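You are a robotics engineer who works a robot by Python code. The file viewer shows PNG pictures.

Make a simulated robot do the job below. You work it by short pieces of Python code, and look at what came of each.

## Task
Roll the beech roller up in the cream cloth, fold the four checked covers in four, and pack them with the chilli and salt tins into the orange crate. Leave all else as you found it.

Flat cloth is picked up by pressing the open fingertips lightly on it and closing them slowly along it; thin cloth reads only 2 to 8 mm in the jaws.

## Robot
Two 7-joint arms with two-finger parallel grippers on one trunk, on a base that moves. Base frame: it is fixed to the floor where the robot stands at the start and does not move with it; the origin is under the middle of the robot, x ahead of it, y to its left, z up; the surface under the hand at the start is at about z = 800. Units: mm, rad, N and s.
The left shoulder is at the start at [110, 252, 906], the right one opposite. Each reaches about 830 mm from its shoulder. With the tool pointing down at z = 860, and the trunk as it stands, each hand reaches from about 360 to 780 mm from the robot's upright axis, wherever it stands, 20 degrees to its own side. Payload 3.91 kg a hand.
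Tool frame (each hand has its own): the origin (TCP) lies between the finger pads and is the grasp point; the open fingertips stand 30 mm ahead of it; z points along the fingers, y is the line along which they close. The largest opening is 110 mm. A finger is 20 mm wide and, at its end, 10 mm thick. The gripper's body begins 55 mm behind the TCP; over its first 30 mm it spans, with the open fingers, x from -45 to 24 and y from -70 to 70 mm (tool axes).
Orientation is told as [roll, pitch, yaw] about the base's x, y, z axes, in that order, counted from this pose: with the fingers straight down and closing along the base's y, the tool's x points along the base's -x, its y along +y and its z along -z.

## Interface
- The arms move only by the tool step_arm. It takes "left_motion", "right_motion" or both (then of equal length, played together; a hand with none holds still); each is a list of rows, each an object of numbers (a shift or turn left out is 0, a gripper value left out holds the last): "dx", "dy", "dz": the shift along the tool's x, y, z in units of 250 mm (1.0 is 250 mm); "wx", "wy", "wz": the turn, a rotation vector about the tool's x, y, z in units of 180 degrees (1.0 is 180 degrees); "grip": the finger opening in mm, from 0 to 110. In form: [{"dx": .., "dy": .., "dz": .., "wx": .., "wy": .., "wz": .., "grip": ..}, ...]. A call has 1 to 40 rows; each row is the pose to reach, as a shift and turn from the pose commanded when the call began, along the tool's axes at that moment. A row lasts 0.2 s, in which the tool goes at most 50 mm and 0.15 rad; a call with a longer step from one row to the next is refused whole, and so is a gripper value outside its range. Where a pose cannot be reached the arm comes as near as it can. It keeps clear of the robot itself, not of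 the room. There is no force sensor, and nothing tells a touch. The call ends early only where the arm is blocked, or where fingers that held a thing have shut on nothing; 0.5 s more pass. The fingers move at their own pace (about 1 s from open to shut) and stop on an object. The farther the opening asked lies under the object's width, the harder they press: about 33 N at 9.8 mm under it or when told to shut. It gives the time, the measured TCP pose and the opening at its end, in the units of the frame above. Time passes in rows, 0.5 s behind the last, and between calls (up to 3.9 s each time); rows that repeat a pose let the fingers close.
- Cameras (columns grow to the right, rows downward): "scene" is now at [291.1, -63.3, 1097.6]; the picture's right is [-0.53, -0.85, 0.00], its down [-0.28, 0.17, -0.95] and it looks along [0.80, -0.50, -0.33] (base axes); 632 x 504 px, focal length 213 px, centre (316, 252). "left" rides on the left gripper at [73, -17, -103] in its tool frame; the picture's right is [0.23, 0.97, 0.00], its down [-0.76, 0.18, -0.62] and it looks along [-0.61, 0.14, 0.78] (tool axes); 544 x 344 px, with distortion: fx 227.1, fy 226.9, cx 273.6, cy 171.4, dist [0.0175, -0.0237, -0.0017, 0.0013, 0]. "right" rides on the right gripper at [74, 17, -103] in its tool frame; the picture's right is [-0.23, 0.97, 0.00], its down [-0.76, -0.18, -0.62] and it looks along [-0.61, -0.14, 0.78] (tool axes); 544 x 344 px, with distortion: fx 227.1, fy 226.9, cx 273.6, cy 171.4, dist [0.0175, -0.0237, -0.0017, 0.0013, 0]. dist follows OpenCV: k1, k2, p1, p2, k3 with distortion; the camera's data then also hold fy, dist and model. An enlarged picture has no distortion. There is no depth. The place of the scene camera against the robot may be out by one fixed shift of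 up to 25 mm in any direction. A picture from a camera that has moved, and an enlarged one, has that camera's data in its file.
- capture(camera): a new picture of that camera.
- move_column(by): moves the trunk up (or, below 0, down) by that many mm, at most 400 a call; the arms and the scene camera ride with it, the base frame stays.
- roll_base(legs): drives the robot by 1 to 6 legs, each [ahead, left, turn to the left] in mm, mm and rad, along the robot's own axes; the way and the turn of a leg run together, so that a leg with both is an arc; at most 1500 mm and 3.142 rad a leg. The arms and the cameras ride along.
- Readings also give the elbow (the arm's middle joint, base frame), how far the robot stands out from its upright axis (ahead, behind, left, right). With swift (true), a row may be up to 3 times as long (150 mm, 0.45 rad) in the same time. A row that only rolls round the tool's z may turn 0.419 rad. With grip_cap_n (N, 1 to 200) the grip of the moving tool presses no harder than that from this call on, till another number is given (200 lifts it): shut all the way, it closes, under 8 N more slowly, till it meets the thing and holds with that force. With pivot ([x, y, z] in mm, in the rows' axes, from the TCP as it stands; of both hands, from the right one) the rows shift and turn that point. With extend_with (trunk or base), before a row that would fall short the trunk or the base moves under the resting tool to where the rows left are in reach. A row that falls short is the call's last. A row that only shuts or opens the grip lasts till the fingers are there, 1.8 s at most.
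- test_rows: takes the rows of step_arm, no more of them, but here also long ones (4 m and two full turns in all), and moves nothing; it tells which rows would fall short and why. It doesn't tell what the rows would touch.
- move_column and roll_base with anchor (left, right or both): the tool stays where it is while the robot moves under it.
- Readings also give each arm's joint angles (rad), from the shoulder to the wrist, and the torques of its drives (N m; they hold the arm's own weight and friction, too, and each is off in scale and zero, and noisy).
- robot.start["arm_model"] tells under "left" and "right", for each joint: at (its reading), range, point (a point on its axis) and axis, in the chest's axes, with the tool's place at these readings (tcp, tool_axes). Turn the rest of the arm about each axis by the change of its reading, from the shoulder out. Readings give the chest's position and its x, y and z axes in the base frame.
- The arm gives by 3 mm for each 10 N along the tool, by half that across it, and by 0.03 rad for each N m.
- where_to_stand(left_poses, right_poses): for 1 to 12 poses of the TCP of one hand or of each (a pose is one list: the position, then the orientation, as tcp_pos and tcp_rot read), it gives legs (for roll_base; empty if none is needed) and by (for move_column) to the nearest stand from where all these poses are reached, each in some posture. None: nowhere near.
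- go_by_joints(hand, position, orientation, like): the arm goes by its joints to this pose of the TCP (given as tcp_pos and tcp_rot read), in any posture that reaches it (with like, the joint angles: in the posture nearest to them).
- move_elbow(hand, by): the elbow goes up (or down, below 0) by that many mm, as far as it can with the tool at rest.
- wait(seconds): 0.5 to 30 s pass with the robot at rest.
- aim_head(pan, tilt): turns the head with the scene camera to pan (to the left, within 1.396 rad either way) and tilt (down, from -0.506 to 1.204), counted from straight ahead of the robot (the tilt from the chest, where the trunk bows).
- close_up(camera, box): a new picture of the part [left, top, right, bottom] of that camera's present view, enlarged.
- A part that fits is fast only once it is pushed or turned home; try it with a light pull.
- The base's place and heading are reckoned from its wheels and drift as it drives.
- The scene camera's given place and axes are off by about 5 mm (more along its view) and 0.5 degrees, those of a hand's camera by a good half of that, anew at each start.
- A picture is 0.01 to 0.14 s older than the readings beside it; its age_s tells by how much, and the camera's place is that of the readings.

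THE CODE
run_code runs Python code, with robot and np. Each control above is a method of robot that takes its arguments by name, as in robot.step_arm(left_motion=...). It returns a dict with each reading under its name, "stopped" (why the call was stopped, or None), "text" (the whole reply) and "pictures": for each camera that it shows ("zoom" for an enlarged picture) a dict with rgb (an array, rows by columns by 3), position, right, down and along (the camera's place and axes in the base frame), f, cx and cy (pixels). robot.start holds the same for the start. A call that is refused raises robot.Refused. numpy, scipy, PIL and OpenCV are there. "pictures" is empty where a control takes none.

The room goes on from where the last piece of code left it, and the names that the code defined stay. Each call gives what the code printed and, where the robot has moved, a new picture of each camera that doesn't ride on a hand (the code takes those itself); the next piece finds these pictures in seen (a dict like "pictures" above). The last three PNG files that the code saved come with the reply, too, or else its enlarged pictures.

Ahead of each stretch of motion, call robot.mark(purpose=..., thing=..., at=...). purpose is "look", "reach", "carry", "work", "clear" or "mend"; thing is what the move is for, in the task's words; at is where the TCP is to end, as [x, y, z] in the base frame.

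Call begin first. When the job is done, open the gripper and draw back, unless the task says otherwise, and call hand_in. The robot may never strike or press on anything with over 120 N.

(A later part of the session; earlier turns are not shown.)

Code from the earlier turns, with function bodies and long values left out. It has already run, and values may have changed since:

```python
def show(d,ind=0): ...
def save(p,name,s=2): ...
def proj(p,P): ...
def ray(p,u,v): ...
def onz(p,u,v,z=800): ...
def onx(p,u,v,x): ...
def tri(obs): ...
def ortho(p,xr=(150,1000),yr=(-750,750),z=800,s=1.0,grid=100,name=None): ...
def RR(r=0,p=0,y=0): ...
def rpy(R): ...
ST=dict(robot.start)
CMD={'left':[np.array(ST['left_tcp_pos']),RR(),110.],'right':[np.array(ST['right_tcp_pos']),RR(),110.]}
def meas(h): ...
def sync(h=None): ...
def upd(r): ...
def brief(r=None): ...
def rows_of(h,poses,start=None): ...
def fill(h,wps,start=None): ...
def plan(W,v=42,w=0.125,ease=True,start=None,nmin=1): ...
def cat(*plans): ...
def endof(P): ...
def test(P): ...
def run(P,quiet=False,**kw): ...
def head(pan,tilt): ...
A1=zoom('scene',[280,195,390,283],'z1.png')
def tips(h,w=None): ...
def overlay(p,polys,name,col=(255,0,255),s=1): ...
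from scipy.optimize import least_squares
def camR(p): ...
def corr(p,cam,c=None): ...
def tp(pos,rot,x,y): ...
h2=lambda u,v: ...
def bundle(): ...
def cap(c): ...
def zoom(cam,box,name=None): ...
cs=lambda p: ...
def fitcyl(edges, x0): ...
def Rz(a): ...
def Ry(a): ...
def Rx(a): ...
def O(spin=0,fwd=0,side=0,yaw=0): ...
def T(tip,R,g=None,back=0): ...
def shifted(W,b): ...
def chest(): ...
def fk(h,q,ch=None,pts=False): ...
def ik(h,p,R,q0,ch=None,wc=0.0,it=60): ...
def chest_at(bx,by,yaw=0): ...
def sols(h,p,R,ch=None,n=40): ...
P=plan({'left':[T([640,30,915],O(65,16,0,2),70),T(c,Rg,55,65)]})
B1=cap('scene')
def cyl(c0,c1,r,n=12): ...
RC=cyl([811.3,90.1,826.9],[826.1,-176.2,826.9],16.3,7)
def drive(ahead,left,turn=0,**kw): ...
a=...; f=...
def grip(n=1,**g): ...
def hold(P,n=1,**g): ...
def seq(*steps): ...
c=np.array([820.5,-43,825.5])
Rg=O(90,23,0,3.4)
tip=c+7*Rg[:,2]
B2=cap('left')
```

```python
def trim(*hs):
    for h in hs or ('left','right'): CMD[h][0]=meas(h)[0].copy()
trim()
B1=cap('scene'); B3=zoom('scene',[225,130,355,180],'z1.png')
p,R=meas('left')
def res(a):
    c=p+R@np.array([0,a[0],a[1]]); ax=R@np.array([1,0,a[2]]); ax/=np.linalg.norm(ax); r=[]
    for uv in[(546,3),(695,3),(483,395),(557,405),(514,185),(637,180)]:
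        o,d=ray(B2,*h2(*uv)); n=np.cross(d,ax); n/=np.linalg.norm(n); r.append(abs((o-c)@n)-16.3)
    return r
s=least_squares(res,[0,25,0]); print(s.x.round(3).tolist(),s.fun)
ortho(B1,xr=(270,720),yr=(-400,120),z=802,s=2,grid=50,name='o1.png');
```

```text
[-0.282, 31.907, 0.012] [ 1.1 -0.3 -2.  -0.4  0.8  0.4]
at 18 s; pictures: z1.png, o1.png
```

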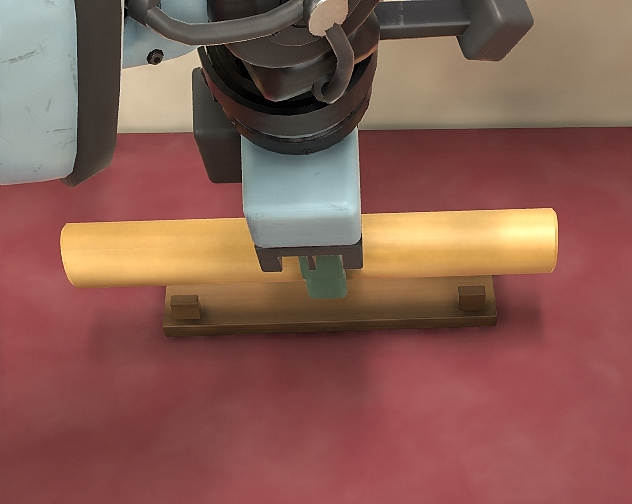

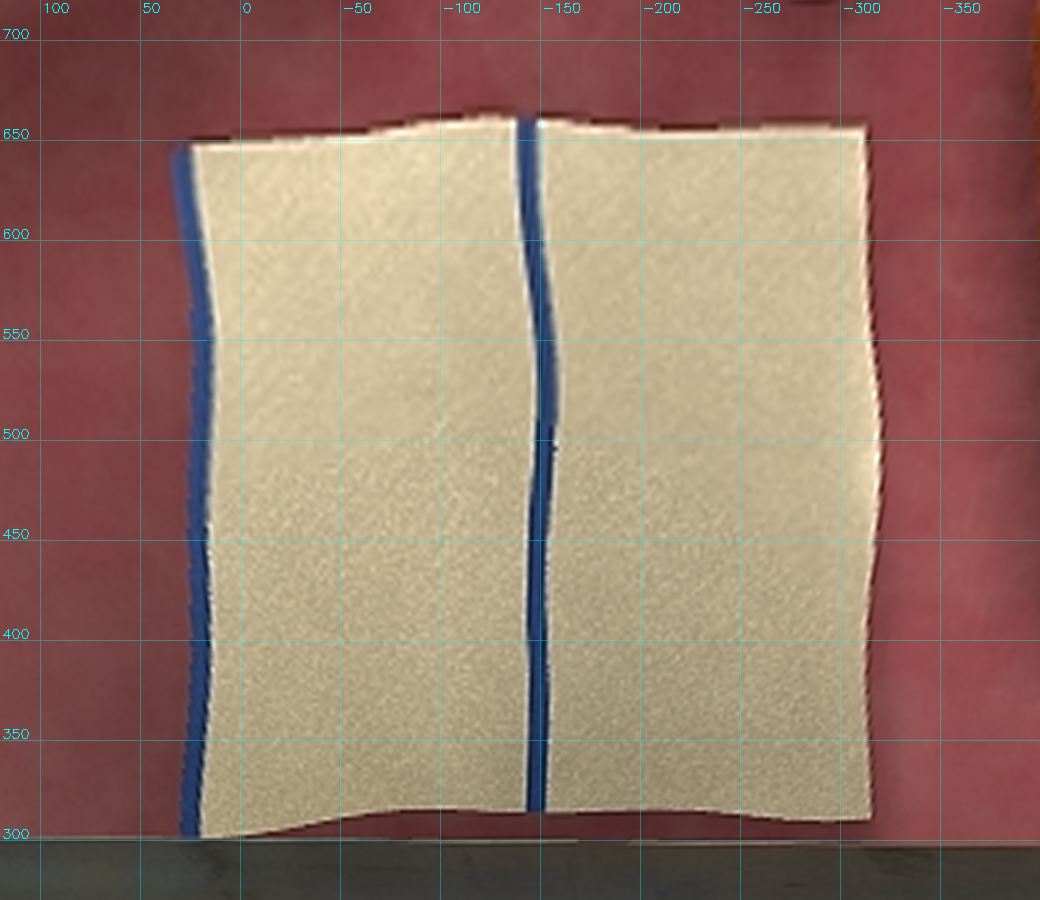

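```python
robot.mark(purpose='carry',thing='beech roller',at=[482,-95,849])
P=seq(({'left':[T([700,-50,858],O(78,15,0,2)),T([530,-90,850],O(12,2)),T([482,-95,835],O(0))]},dict(v=30,w=0.11)),({'left':[T([482,-95,820],O(0))]},dict(v=8)))
test(P); run(P)
B2=cap('left'); save(B2,'l.png'); B3=zoom('scene',[230,190,440,358],'z1.png')
```

```text
19 rows: every row is in reach
TEXT ["left joints allow a turn about the tool's z of: [1.571, -4.712]"]
left [482.7 -96.7 849. ] [-0.4 -0.2  0.3] w 31.0 err [ 0.7 -1.7 -1. ] 0.009 q [2.051, 0.302, -1.826, 1.967, -1.682, 1.33, -1.454] el [485.0, 204.0, 1113.0]
right [ 473.9 -459.3 1069.2] [-0.4 -0.3 -0.2] w 110.0 err [-0.1  0.1  0.1] 0.009 q [0.264, 2.173, 0.401, 2.162, 2.122, -1.353, 0.721] el [227.0, -637.8, 1311.2]
t 22.3 base [93.3, -119.6, -0.0] chest [140.2, -118.1, 1132.7] [0.8833, -0.0027, -0.4688] trunk [-388.0, 126.0] head [0.002, 1.101]
at 22 s; pictures: scene, l.png, z1.png
```

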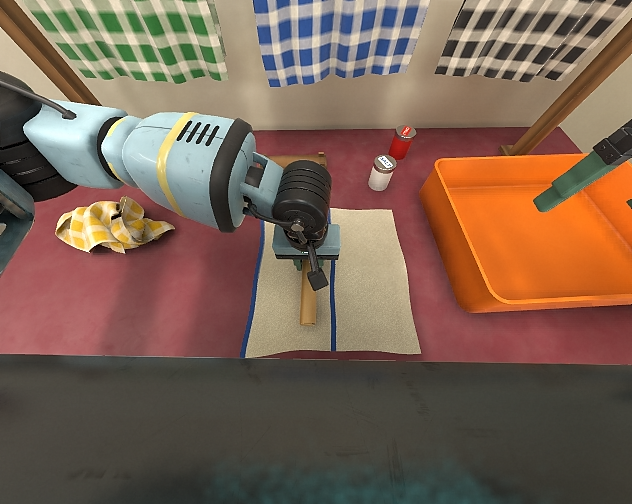

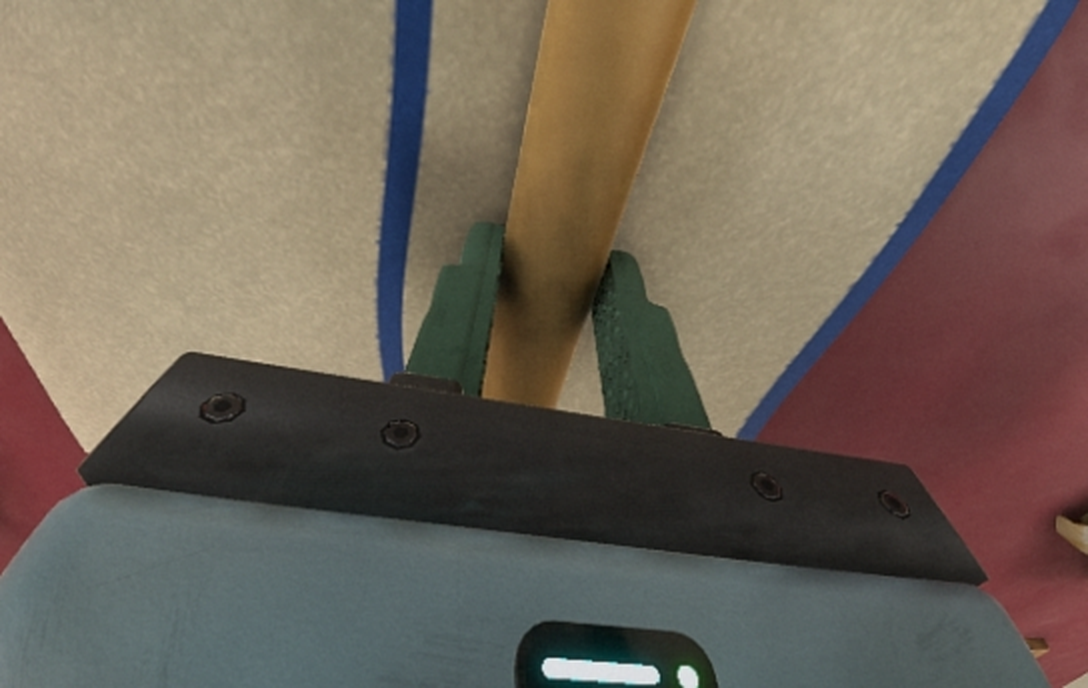

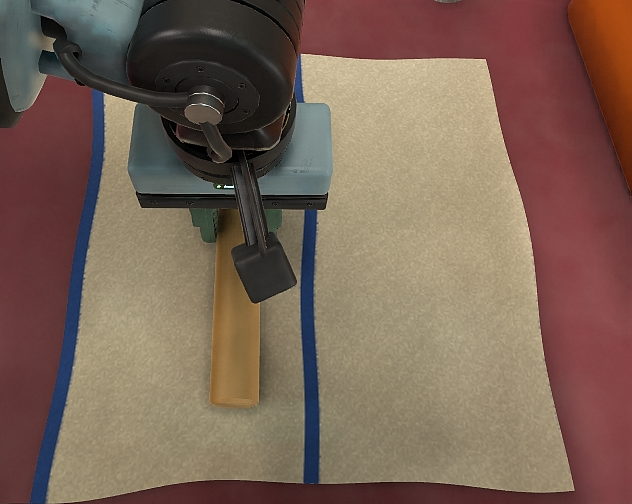

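```python
trim('left')
run(seq(({'left':[T([482.7,-96.7,816.5],O(0))]},dict(v=4))))
robot.mark(purpose='reach',thing='cream cloth, blue edge',at=[575,17,830])
P=seq(('g',{'left':45},1),({'left':[T([485,-96,848],O(0),45),T([535,-35,858],O(0),45),T([575,17,825],O(0),45)]},dict(v=35)))
run(P)
q,e,el=ik('right',*T([385,17,850],O(0))[:2],[1.96,-0.3,-1.66,1.52,1.49,-1.5,1.88],wc=0.3); print(q.round(2).tolist(),e,el)
B2=cap('left'); save(B2,'l.png')
```

```text
TEXT ["left joints allow a turn about the tool's z of: [1.571, -4.712]"]
left [482.7 -96.5 846. ] [-0.4 -0.2  0.3] w 31.0 err [ 0.   0.2 -0.5] 0.009 q [2.046, 0.302, -1.829, 1.963, -1.689, 1.328, -1.454] el [485.0, 204.0, 1112.2]
right [ 473.8 -459.3 1069.1] [-0.4 -0.3 -0.2] w 110.0 err [-0.2  0.1  0. ] 0.009 q [0.264, 2.173, 0.401, 2.162, 2.122, -1.353, 0.721] el [227.0, -638.0, 1309.9]
t 22.8 base [93.3, -119.6, -0.0] chest [140.3, -118.1, 1132.7] [0.8833, -0.0028, -0.4689] trunk [-388.0, 126.0] head [0.002, 1.101]
TEXT ["left joints allow a turn about the tool's z of: [1.047, -4.887]"]
left [574.7  18.1 854.4] [-0.5 -0.1  0.3] w 45.0 err [-0.3  1.1 -0.6] 0.010 q [2.073, 0.588, -1.826, 1.831, -1.623, 1.319, -1.885] el [452.1, 293.0, 1119.0]
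right [ 473.7 -459.4 1069.3] [-0.4 -0.3 -0.2] w 110.0 err [-0.3  0.   0.2] 0.009 q [0.265, 2.173, 0.401, 2.161, 2.124, -1.353, 0.721] el [227.0, -638.0, 1309.9]
t 25.1 base [93.2, -119.6, -0.0] chest [140.2, -118.1, 1132.5] [0.8831, -0.0027, -0.4691] trunk [-388.0, 126.0] head [0.002, 1.101]
[2.0, -0.2, -1.69, 1.77, 1.5, -1.47, 1.97] 1.8544538619708335e-13 [ 476.9 -275.9 1101.9]
at 25 s; pictures: scene, l.png
```

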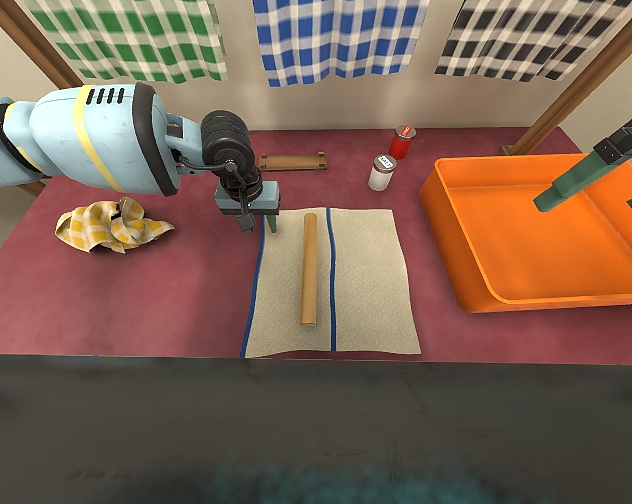

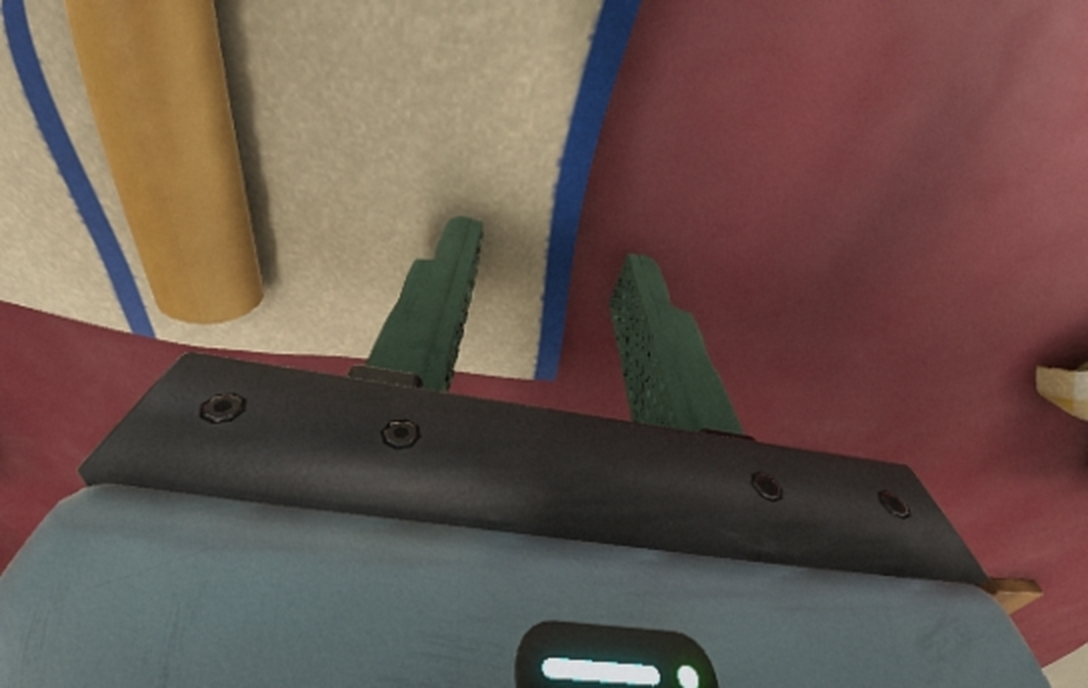

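```python
tgt=np.array([385,-40,960.])
q1,e,el=ik('right',tgt,O(0),[1.96,-0.3,-1.66,1.52,1.49,-1.5,1.88],wc=0.3); print(q1.round(2).tolist(),e,el)
q0=np.array(ST['right_joint angles'])
for s in np.linspace(0,1,11):
    p,R,Pn,Ax=fk('right',q0+(q1-q0)*s,pts=True); print(round(s,1),p,R[:,2].round(2).tolist(),Pn[3],Pn[5])
```

```text
[2.23, -0.03, -1.61, 1.98, 1.71, -1.46, 2.0] 6.177257560226584e-13 [ 484.1 -330.8 1179.2]
0.0 [ 473.7 -459.5 1069.4] [0.01, -0.01, -1.0] [ 227.1 -638.  1310.2] [ 472.8 -458.3 1259.3]
0.1 [ 469.4 -496.2 1055.4] [0.06, 0.16, -0.99] [ 189.  -676.9 1251.7] [ 458.3 -526.5 1242.6]
0.2 [ 471.1 -501.8 1027.6] [0.09, 0.33, -0.94] [ 176.6 -698.7 1180.8] [ 453.8 -565.3 1205.8]
0.3 [ 482.6 -474.6  998.7] [0.09, 0.5, -0.86] [ 192.7 -702.1 1109.7] [ 466.  -568.8 1162.7]
0.4 [ 499.2 -418.1  980. ] [0.04, 0.62, -0.78] [ 234.5 -687.  1050.6] [ 492.4 -536.2 1128.6]
0.5 [ 510.8 -341.   976.7] [-0.06, 0.69, -0.72] [ 294.4 -654.5 1013.7] [ 522.  -471.8 1114. ]
0.6 [ 507.8 -254.8  985.7] [-0.17, 0.68, -0.71] [ 361.1 -606.6 1004.3] [ 540.5 -384.1 1120.9]
0.7 [ 485.8 -172.1  997.3] [-0.26, 0.59, -0.76] [ 422.6 -546.6 1022.9] [ 535.5 -285.  1141.7]
0.8 [ 449.2 -104.3 1000.1] [-0.28, 0.44, -0.85] [ 467.9 -477.9 1064.4] [ 502.7 -187.3 1162.4]
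0.9 [410.4 -59.3 987.1] [-0.2, 0.23, -0.95] [ 489.4 -404.7 1120.2] [ 447.7 -102.6 1168.3]
1.0 [385. -40. 960.] [-0.0, -0.0, -1.0] [ 484.1 -330.8 1179.2] [ 385.   -39.9 1150. ]
at 25 s; pictures: none, as the robot has not moved
```

```python
def joints(h,p,R,like):
    r=robot.go_by_joints(hand=h,position=[float(a) for a in p],orientation=[float(a) for a in rpy(R)],like=[float(a) for a in like]); upd(r)
    CMD[h][0]=np.array(p,float); CMD[h][1]=R; brief(r); return r
robot.mark(purpose='reach',thing='cream cloth, blue edge',at=[385,17,830])
tgt=np.array([385,-15,935.])
q1,e,el=ik('right',tgt,O(0),q1,wc=0.3)
joints('right',tgt,O(0),q1)
P=plan({'right':[T([385,17,825],O(0),45)]},v=30); test(P)
```

```text
Traceback (most recent call last):
  File "code27", line 8, in <module>
    joints('right',tgt,O(0),q1)
    ~~~~~~^^^^^^^^^^^^^^^^^^^^^
  File "code27", line 3, in joints
    r=robot.go_by_joints(hand=h,position=[float(a) for a in p],orientation=[float(a) for a in rpy(R)],like=[float(a) for a in like]); upd(r)
Refused: it found no way there; nothing moved
at 25 s; pictures: scene
```

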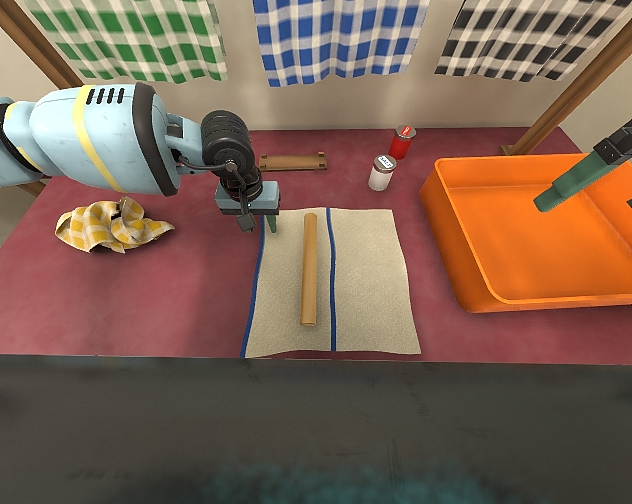

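```python
tgt=np.array([440,-200,935.])
q1,e,el=ik('right',tgt,O(0),q1,wc=0.3); print(q1.round(2).tolist(),el)
joints('right',tgt,O(0),q1)
P=plan({'right':[T([390,-20,860],O(0),55),T([385,17,825],O(0),45)]},v=35); test(P)
```

```text
[2.15, 0.51, -1.66, 2.25, 1.61, -1.49, 1.74] [ 460.8 -506.9 1149.1]
Traceback (most recent call last):
  File "code28", line 4, in <module>
    joints('right',tgt,O(0),q1)
    ~~~~~~^^^^^^^^^^^^^^^^^^^^^
  File "code27", line 3, in joints
    r=robot.go_by_joints(hand=h,position=[float(a) for a in p],orientation=[float(a) for a in rpy(R)],like=[float(a) for a in like]); upd(r)
Refused: it found no way there; nothing moved
at 25 s; pictures: scene
```

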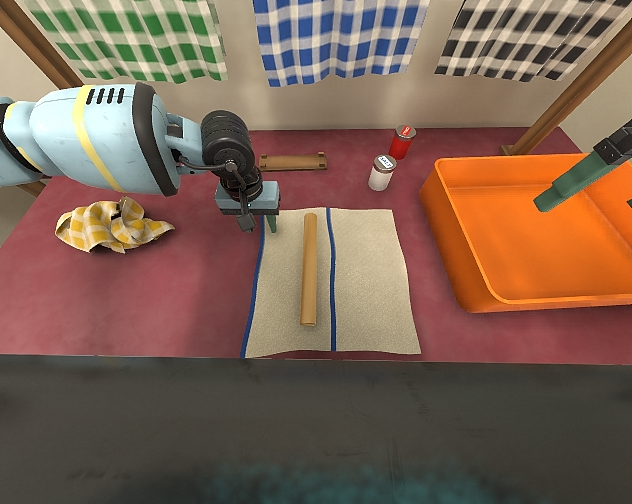

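```python
for tgt in ([450,-120,1000],[470,-220,1010],[500,-280,1040],[520,-380,1060]):
    tgt=np.array(tgt,float)
    q1,e,el=ik('right',tgt,O(0),[2.15,0.51,-1.66,2.25,1.61,-1.49,1.74],wc=0.3); print(tgt,q1.round(2).tolist(),el)
    try: joints('right',tgt,O(0),q1); break
    except robot.Refused as e: print(e)
```

```text
[ 450. -120. 1000.] [2.29, 0.26, -1.57, 2.02, 1.79, -1.53, 1.76] [ 477.8 -427.3 1197.3]
it found no way there; nothing moved
[ 470. -220. 1010.] [2.29, 0.58, -1.56, 2.16, 1.81, -1.57, 1.58] [ 443.8 -527.4 1191.7]
left [574.7  18.  854.8] [-0.5 -0.1  0.3] w 45.0 err [-0.3  1.  -0.2] 0.010 q [2.07, 0.586, -1.827, 1.827, -1.625, 1.318, -1.885] el [451.9, 292.9, 1121.1]
right [ 469.7 -219.5 1009.5] [-0.2  0.   0.2] w 110.0 err [-0.3  0.5 -0.5] 0.006 q [2.25, 0.572, -1.527, 2.159, 1.789, -1.607, 1.585] el [446.0, -526.1, 1182.9]
t 33.6 base [93.3, -119.6, -0.0] chest [139.7, -117.8, 1134.0] [0.8843, -0.0028, -0.4669] trunk [-388.0, 126.0] head [0.002, 1.101]
at 34 s; pictures: scene
```

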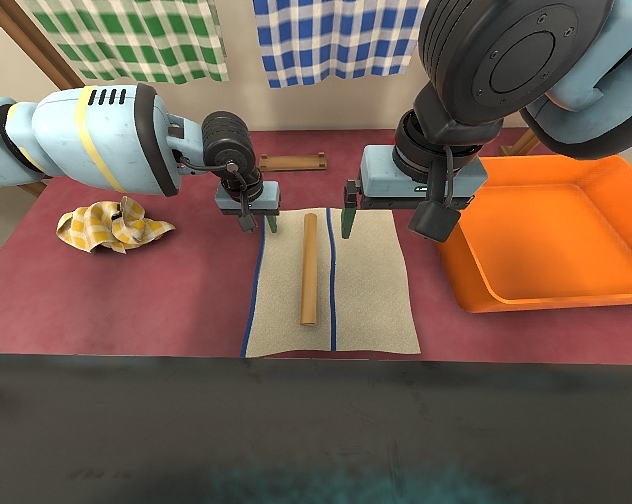

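```python
P1=plan({'right':[T([400,-40,870],O(0),55),T([385,17,825],O(0),45)]},v=40); test(P1)
P=seq(({'right':[T([400,-40,870],O(0),55),T([385,17,825],O(0),45)],'left':[(None,),(None,)]},dict(v=40)),
 ({'right':[T([385,17,800],O(0)),T([385,-20,860],O(0)),T([385,-90,870],O(0)),T([385,-135,820],O(0))],'left':[T([575,17,800],O(0)),T([575,-20,860],O(0)),T([575,-90,870],O(0)),T([575,-135,820],O(0))]},dict(v=30)))
test(P);
```

```text
9 rows: every row is in reach
18 rows: every row is in reach
at 34 s; pictures: scene
```

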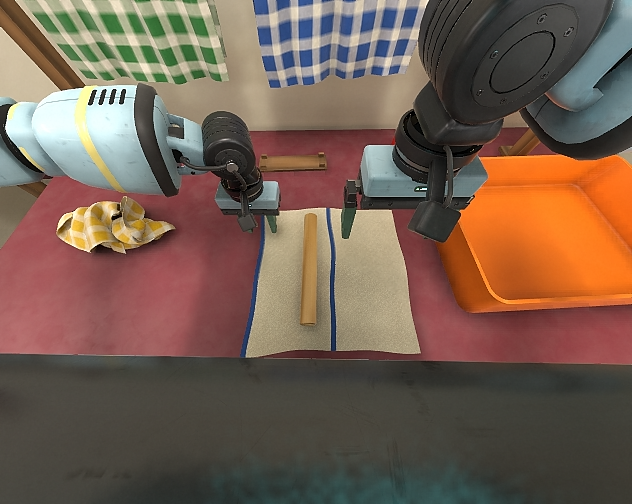

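```python
trim()
P=seq(({'right':[T([400,-40,870],O(0),55),T([385,17,822],O(0),45)],'left':[(None,),(None,)]},dict(v=40)),
 ({'right':[T([385,17,799.5],O(0))],'left':[T([575,17.5,799.5],O(0))]},dict(v=9)))
r=run(P); print(r['left_joint torques'],r['right_joint torques'])
B2=cap('left'); save(B2,'l.png'); B3=cap('right'); save(B3,'r.png')
```

```text
TEXT ["left joints allow a turn about the tool's z of: [1.047, -4.887]", "right joints allow a turn about the tool's z of: [1.047, -4.887]"]
left [574.7  16.4 834.6] [-0.7 -0.5  0.3] w 44.6 err [-0.3 -1.1  5.1] 0.016 q [2.035, 0.576, -1.84, 1.813, -1.665, 1.288, -1.881] el [454.1, 290.1, 1108.1]
right [385.3  17.  833.5] [-0.5 -0.3  0. ] w 44.0 err [0.3 0.  4. ] 0.009 q [1.972, -0.222, -1.81, 1.728, 1.45, -1.377, 1.969] el [474.0, -270.0, 1089.0]
t 36.8 base [93.2, -119.6, -0.0] chest [139.2, -118.0, 1132.6] [0.8837, -0.0027, -0.468] trunk [-388.0, 126.0] head [0.002, 1.101]
[16.3, -0.56, 5.91, 0.21, -0.15, -0.27, 0.04] [10.26, -2.32, 7.31, 0.39, 0.16, 0.26, 0.01]
at 37 s; pictures: scene, l.png, r.png
```

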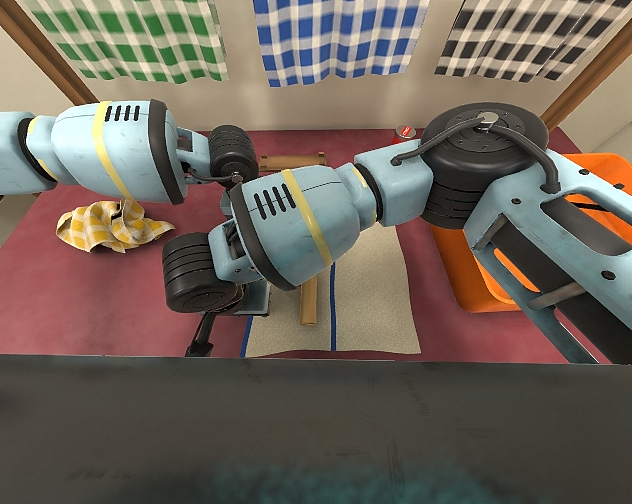

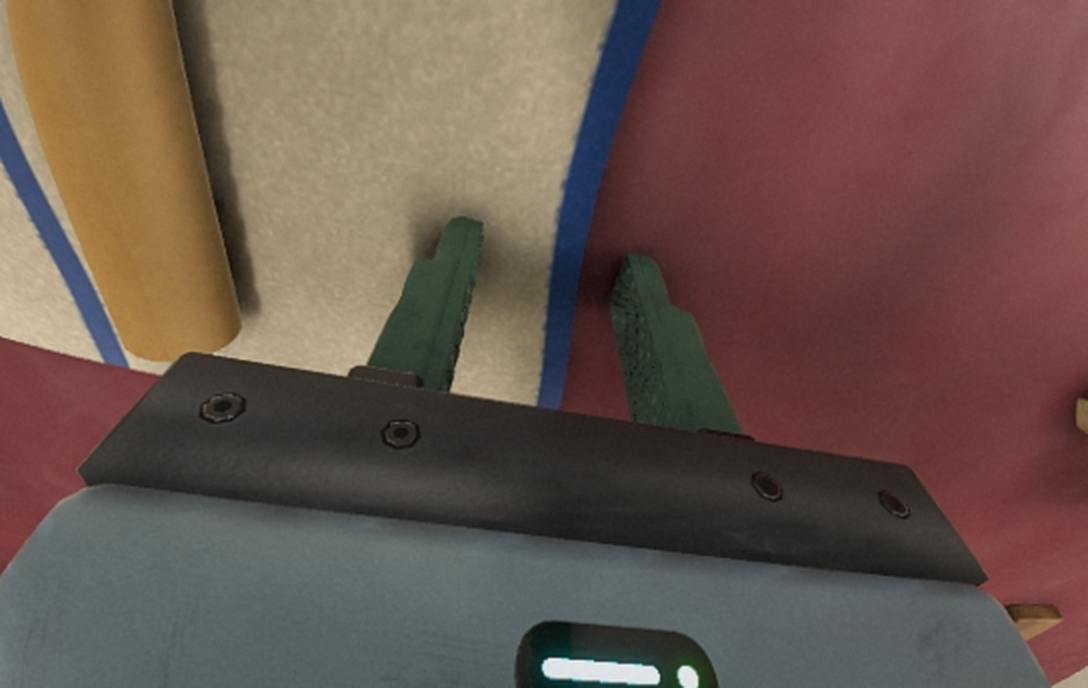

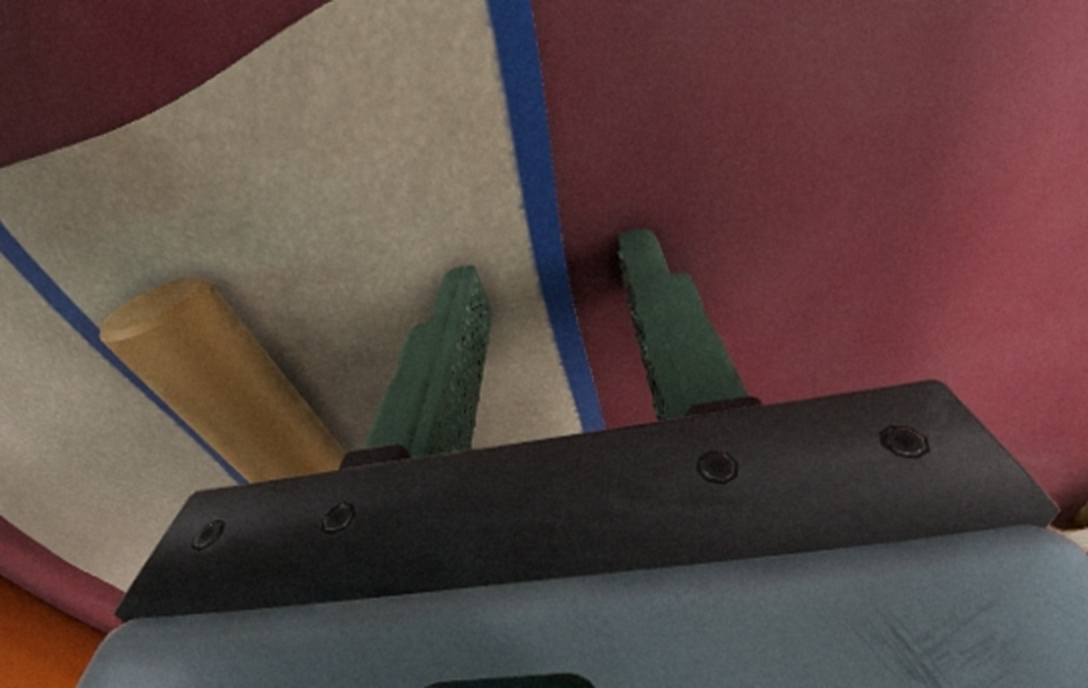

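```python
robot.mark(purpose='work',thing='cream cloth, pinch the blue edge',at=[575,-3,832])
Rt=O(0,0,-2.5); rows={'left':[],'right':[]}
for g in (45,38,31,24,17):
    rows['left'].append(T([575,17.5-(45-g)/2,801.5],Rt,g)); rows['right'].append(T([385,17-(45-g)/2,800.7],Rt,g))
run(rows)
B2=zoom('left',[170,60,400,205],'l.png'); B3=zoom('right',[170,60,400,205],'r.png')
```

```text
TEXT ["left joints allow a turn about the tool's z of: [1.047, -4.887]", "right joints allow a turn about the tool's z of: [1.047, -4.887]"]
left [575.2   5.9 834.5] [-2.6 -0.6  0.2] w 18.2 err [0.2 1.1 3. ] 0.012 q [2.023, 0.567, -1.824, 1.808, -1.662, 1.267, -1.878] el [455.0, 286.9, 1105.1]
right [385.4   4.8 833.1] [-2.4 -0.3  0.2] w 18.4 err [0.4 0.5 2.4] 0.006 q [1.979, -0.206, -1.815, 1.752, 1.463, -1.401, 1.972] el [476.1, -275.1, 1090.1]
t 38.1 base [93.3, -119.6, -0.0] chest [139.6, -117.6, 1132.5] [0.8835, -0.0029, -0.4685] trunk [-388.0, 126.0] head [0.002, 1.101]
at 38 s; pictures: scene, l.png, r.png
```

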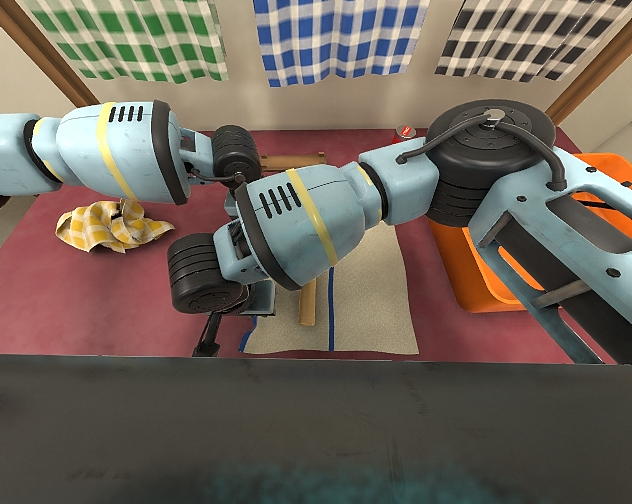

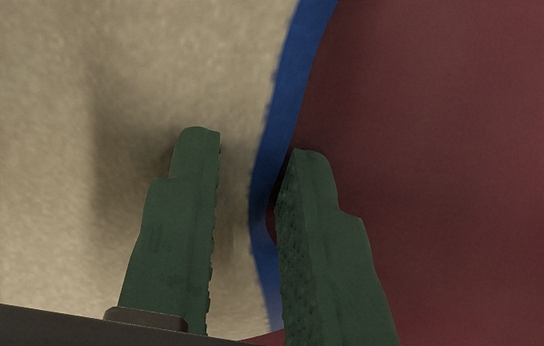

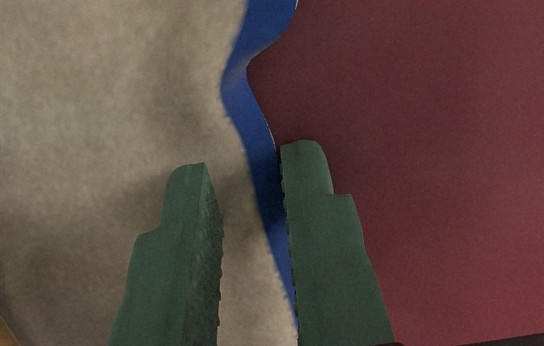

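```python
run({'left':[T([575,0,802],Rt,0)]*2,'right':[T([385,0,801.2],Rt,0)]*2})
robot.mark(purpose='work',thing='cream cloth, flap over the roller',at=[575,-135,850])
run(plan({'left':[T([575,-12,840],O(0))],'right':[T([385,-12,840],O(0))]},v=14))
B2=cap('left'); save(B2,'l.png'); B3=cap('right'); save(B3,'r.png')
```

```text
TEXT ["left joints allow a turn about the tool's z of: [1.047, -4.887]", "right joints allow a turn about the tool's z of: [1.047, -4.887]"]
left [574.2   0.7 836.7] [-2.8 -0.2  0.3] w 8.0 err [-0.8 -0.6  4.7] 0.008 q [2.023, 0.557, -1.817, 1.803, -1.651, 1.272, -1.876] el [457.0, 283.8, 1105.0]
right [386.5   0.5 833.6] [-2.2 -0.6  0. ] w 10.0 err [ 1.5 -0.8  2.4] 0.011 q [1.981, -0.192, -1.817, 1.766, 1.456, -1.4, 1.977] el [477.1, -279.1, 1091.0]
t 39.1 base [93.2, -119.6, -0.0] chest [139.2, -117.9, 1132.6] [0.8836, -0.0027, -0.4682] trunk [-388.0, 126.0] head [0.002, 1.101]
TEXT ["left joints allow a turn about the tool's z of: [1.047, -4.887]", "right joints allow a turn about the tool's z of: [1.047, -4.887]"]
left [574.6 -12.2 870. ] [-0.4 -0.4  0.2] w 2.4 err [-0.4 -0.2  0. ] 0.010 q [2.079, 0.511, -1.791, 1.805, -1.607, 1.354, -1.838] el [463.2, 270.0, 1124.1]
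right [385.2 -12.8 871.4] [-0.3  0.   0. ] w 2.2 err [ 0.2 -0.8  1.4] 0.005 q [2.04, -0.127, -1.751, 1.868, 1.504, -1.412, 1.997] el [482.9, -300.0, 1113.1]
t 40.4 base [93.2, -119.6, -0.0] chest [139.6, -118.0, 1133.8] [0.8841, -0.0027, -0.4672] trunk [-388.0, 126.0] head [0.002, 1.101]
at 40 s; pictures: scene, l.png, r.png
```

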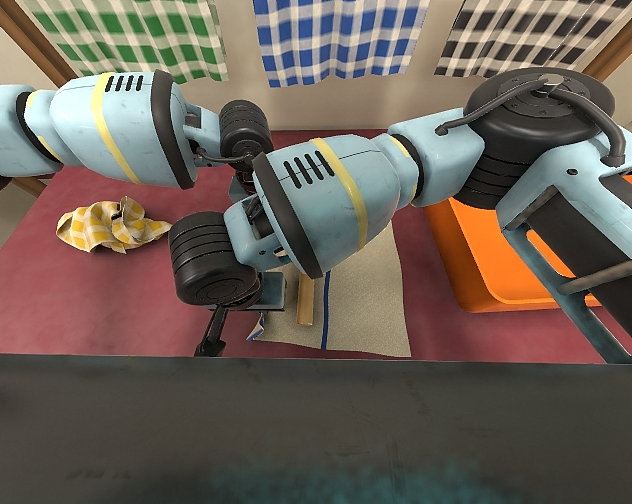

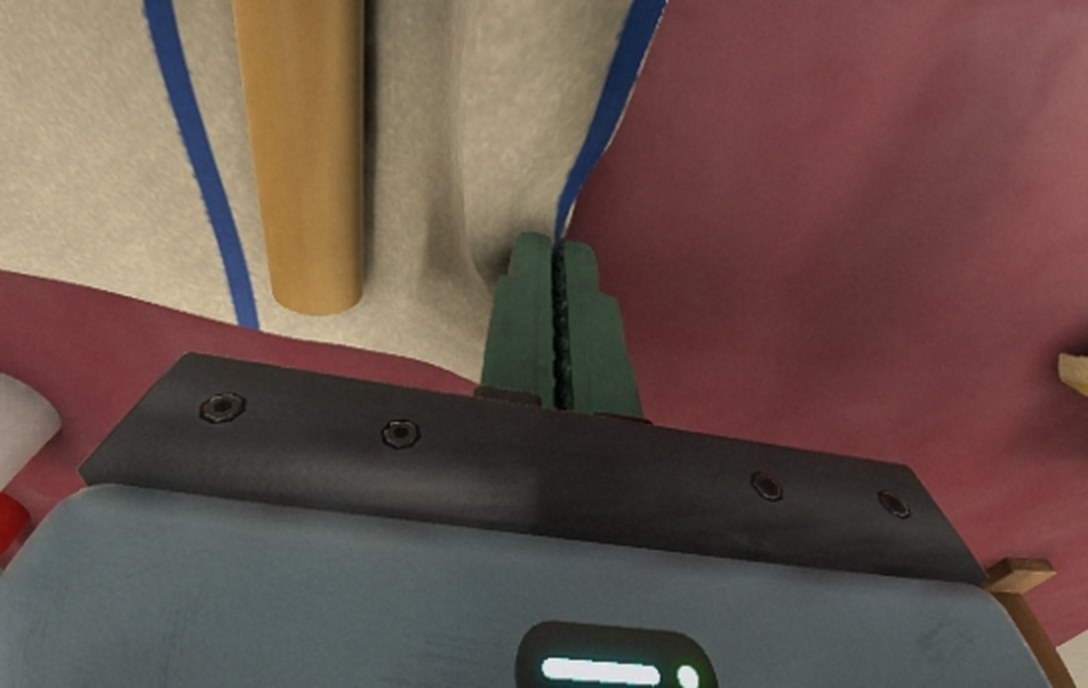

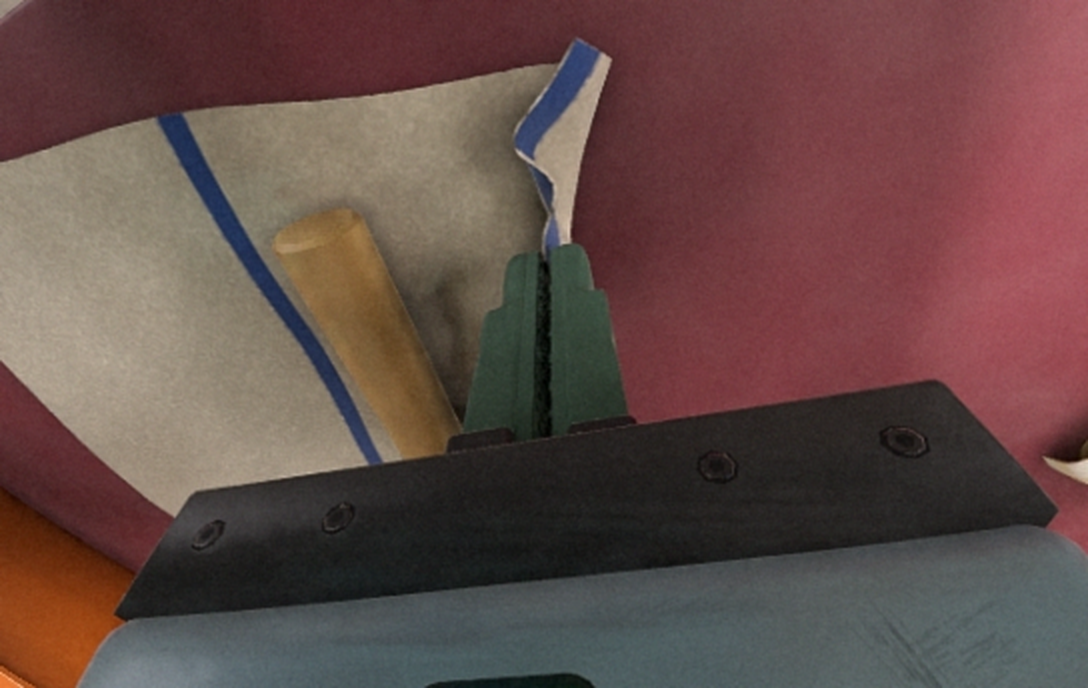

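```python
B1=cap('scene')
for nm,p,uvs in[('L',B2,[(236,5),(364,5),(270,285),(363,285)]),('R',B3,[(275,245),(362,215),(400,455),(462,425)])]:
    print(nm,[onz(p,*h2(*uv),819.5) for uv in uvs])
print('stripe',onz(B2,*h2(247,326),803),onz(B3,*h2(171,117),803),onz(B2,*h2(160,5),803))
ortho(B1,xr=(270,720),yr=(-400,120),z=803,s=2,grid=50,name='o1.png');
```

```text
L [array([ 529. , -111.1,  819.5]), array([521.7, -77.2, 819.5]), array([ 619.6, -114.6,  819.5]), array([611.3, -79.5, 819.5])]
R [array([ 361.5, -107.7,  819.5]), array([358.3, -72. , 819.5]), array([ 482.5, -115.1,  819.5]), array([467.5, -75.5, 819.5])]
stripe [ 658.1 -137.5  803. ] [ 317.3 -127.1  803. ] [ 536.1 -143.2  803. ]
at 40 s; pictures: o1.png
```

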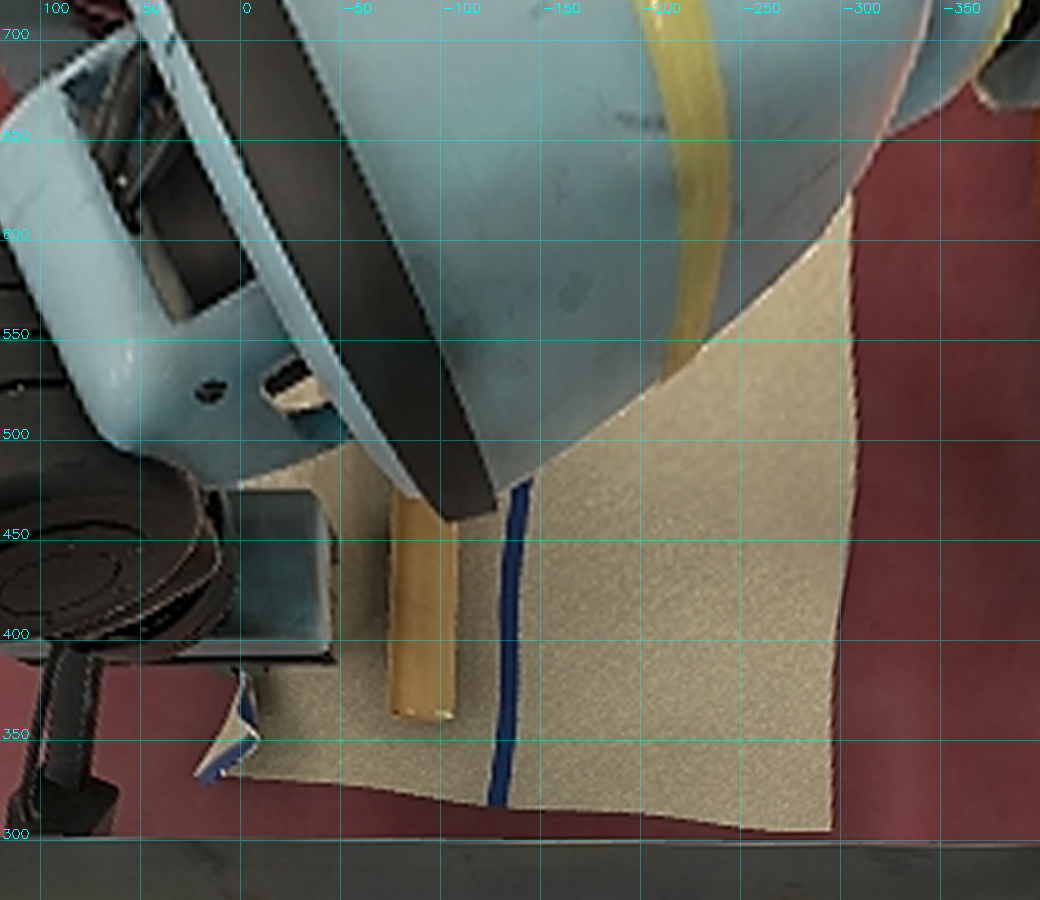

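```python
arc=[(55,868,4),(15,888,12),(-25,872,22),(-46,838,31),(-50,815,35)]
W={'left':[T([575,-96+dy,z],O(0,0,s)) for dy,z,s in arc],'right':[T([385,-91+dy,z],O(0,0,s)) for dy,z,s in arc]}
P=plan(W,v=18,w=0.1); test(P); run(P)
B2=cap('left'); save(B2,'l.png'); B3=cap('right'); save(B3,'r.png')
```

```text
13 rows: every row is in reach
TEXT ["left joints allow a turn about the tool's z of: [0.175, -4.887]", "right joints allow a turn about the tool's z of: [2.094, -6.109]"]
left [ 575.6 -164.   840.5] [34.9 -0.4  0.3] w 2.4 err [ 0.6 -0.8  0.9] 0.009 q [1.871, -0.3, -1.752, 0.956, -1.826, 1.95, -1.868] el [460.9, 7.1, 1060.9]
right [ 385.5 -159.2  840.2] [35.  -0.1  0.2] w 2.2 err [ 0.5 -1.   0.6] 0.004 q [1.759, 0.737, -1.789, 2.428, 0.984, -0.873, 1.782] el [408.8, -572.9, 1039.2]
t 44.6 base [93.3, -119.6, -0.0] chest [140.1, -118.2, 1132.9] [0.8836, -0.0027, -0.4682] trunk [-388.0, 126.0] head [0.002, 1.101]
at 45 s; pictures: scene, l.png, r.png
```

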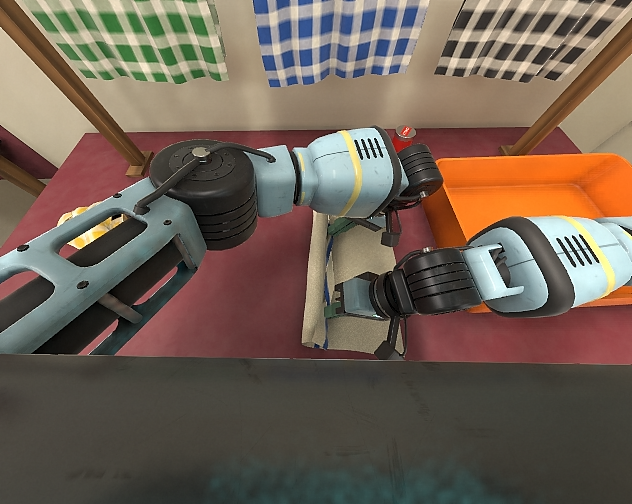

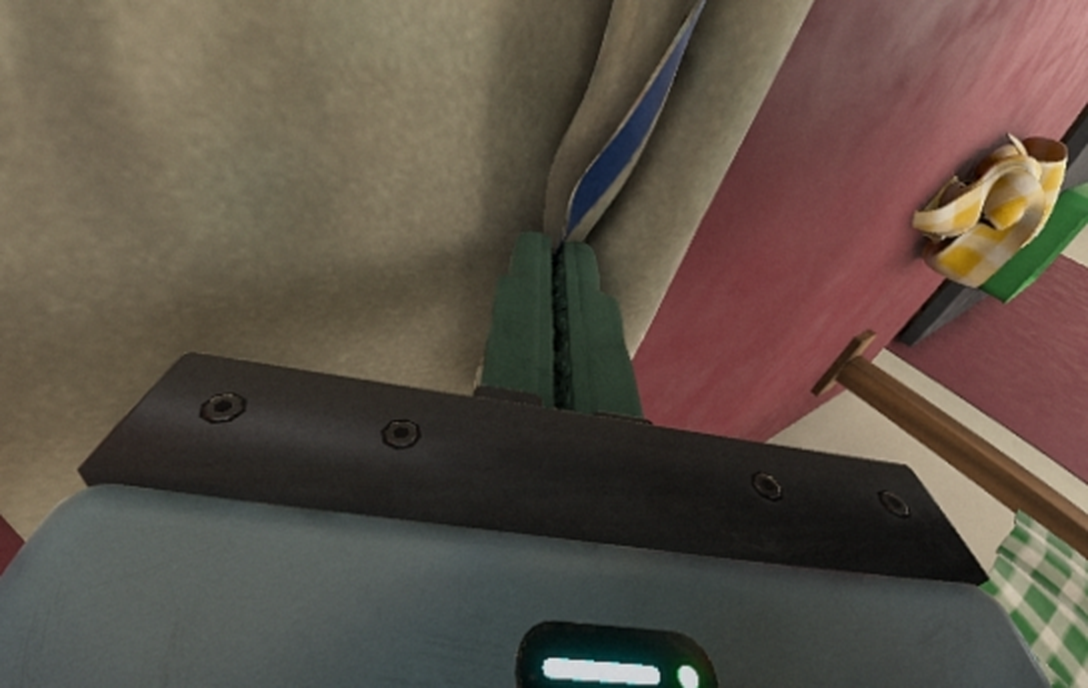

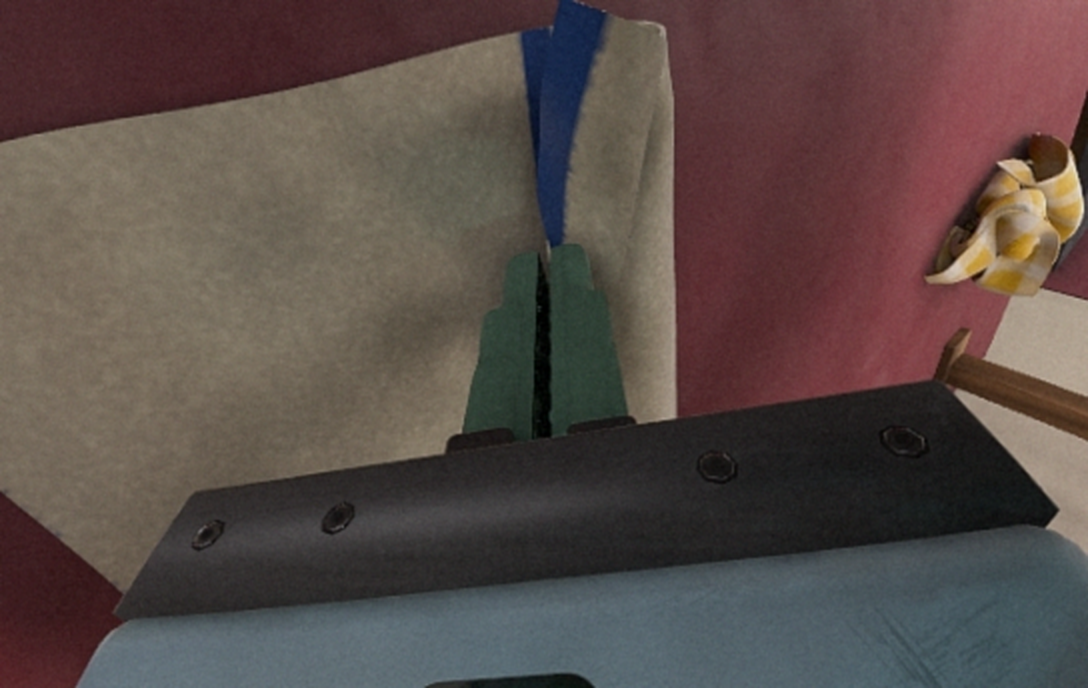

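```python
B1=zoom('scene',[240,200,440,360],'z1.png')
```

```text
at 45 s; pictures: z1.png
```

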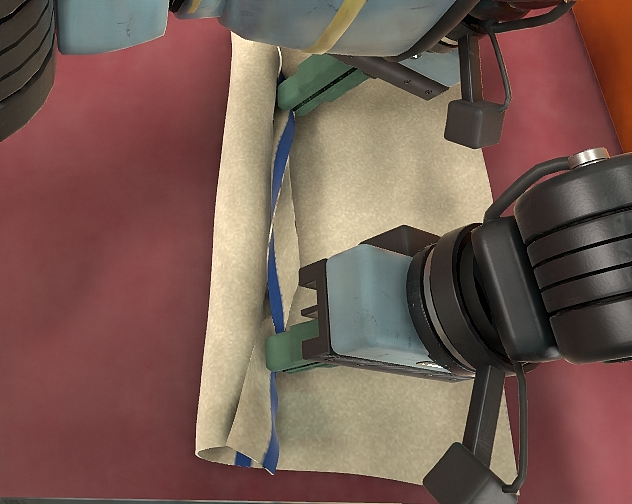

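```python
robot.mark(purpose='reach',thing='beech roller under the flap',at=[573,-105,850])
def two(f): return {'left':f(575,-96),'right':f(392,-91)}
P=seq((two(lambda x,y:[T([x if x>500 else 385,y-56,815],O(0,0,33))]),dict(v=8)),('g',{'left':14,'right':14},1),
 (two(lambda x,y:[T([x,y-68,832],O(0,0,28),18),T([x,y-50,858],O(0,0,18),40),T([x,y-12,858],O(0,0,8),58)]),dict(v=22)))
test(P); run(P)
B2=cap('left'); save(B2,'l.png'); B3=cap('right'); save(B3,'r.png'); B1=zoom('scene',[240,200,440,360],'z1.png')
```

```text
8 rows: every row is in reach
TEXT ["left joints allow a turn about the tool's z of: [1.222, -4.712]", "right joints allow a turn about the tool's z of: [1.047, -4.887]"]
left [ 575.2 -113.   888.6] [ 7.7 -0.6  0.1] w 57.6 err [ 0.2 -0.8  0.9] 0.011 q [1.995, 0.166, -1.635, 1.555, -1.663, 1.625, -1.742] el [490.9, 157.9, 1102.0]
right [ 392.7 -108.3  888.4] [ 8.   0.1 -0.2] w 58.2 err [ 0.7 -1.1  0.7] 0.004 q [2.046, 0.253, -1.724, 2.227, 1.408, -1.326, 1.991] el [486.1, -425.9, 1115.0]
t 47.5 base [93.2, -119.7, -0.0] chest [140.0, -118.5, 1133.4] [0.8839, -0.0027, -0.4676] trunk [-388.0, 126.0] head [0.002, 1.101]
at 48 s; pictures: scene, l.png, r.png, z1.png
```

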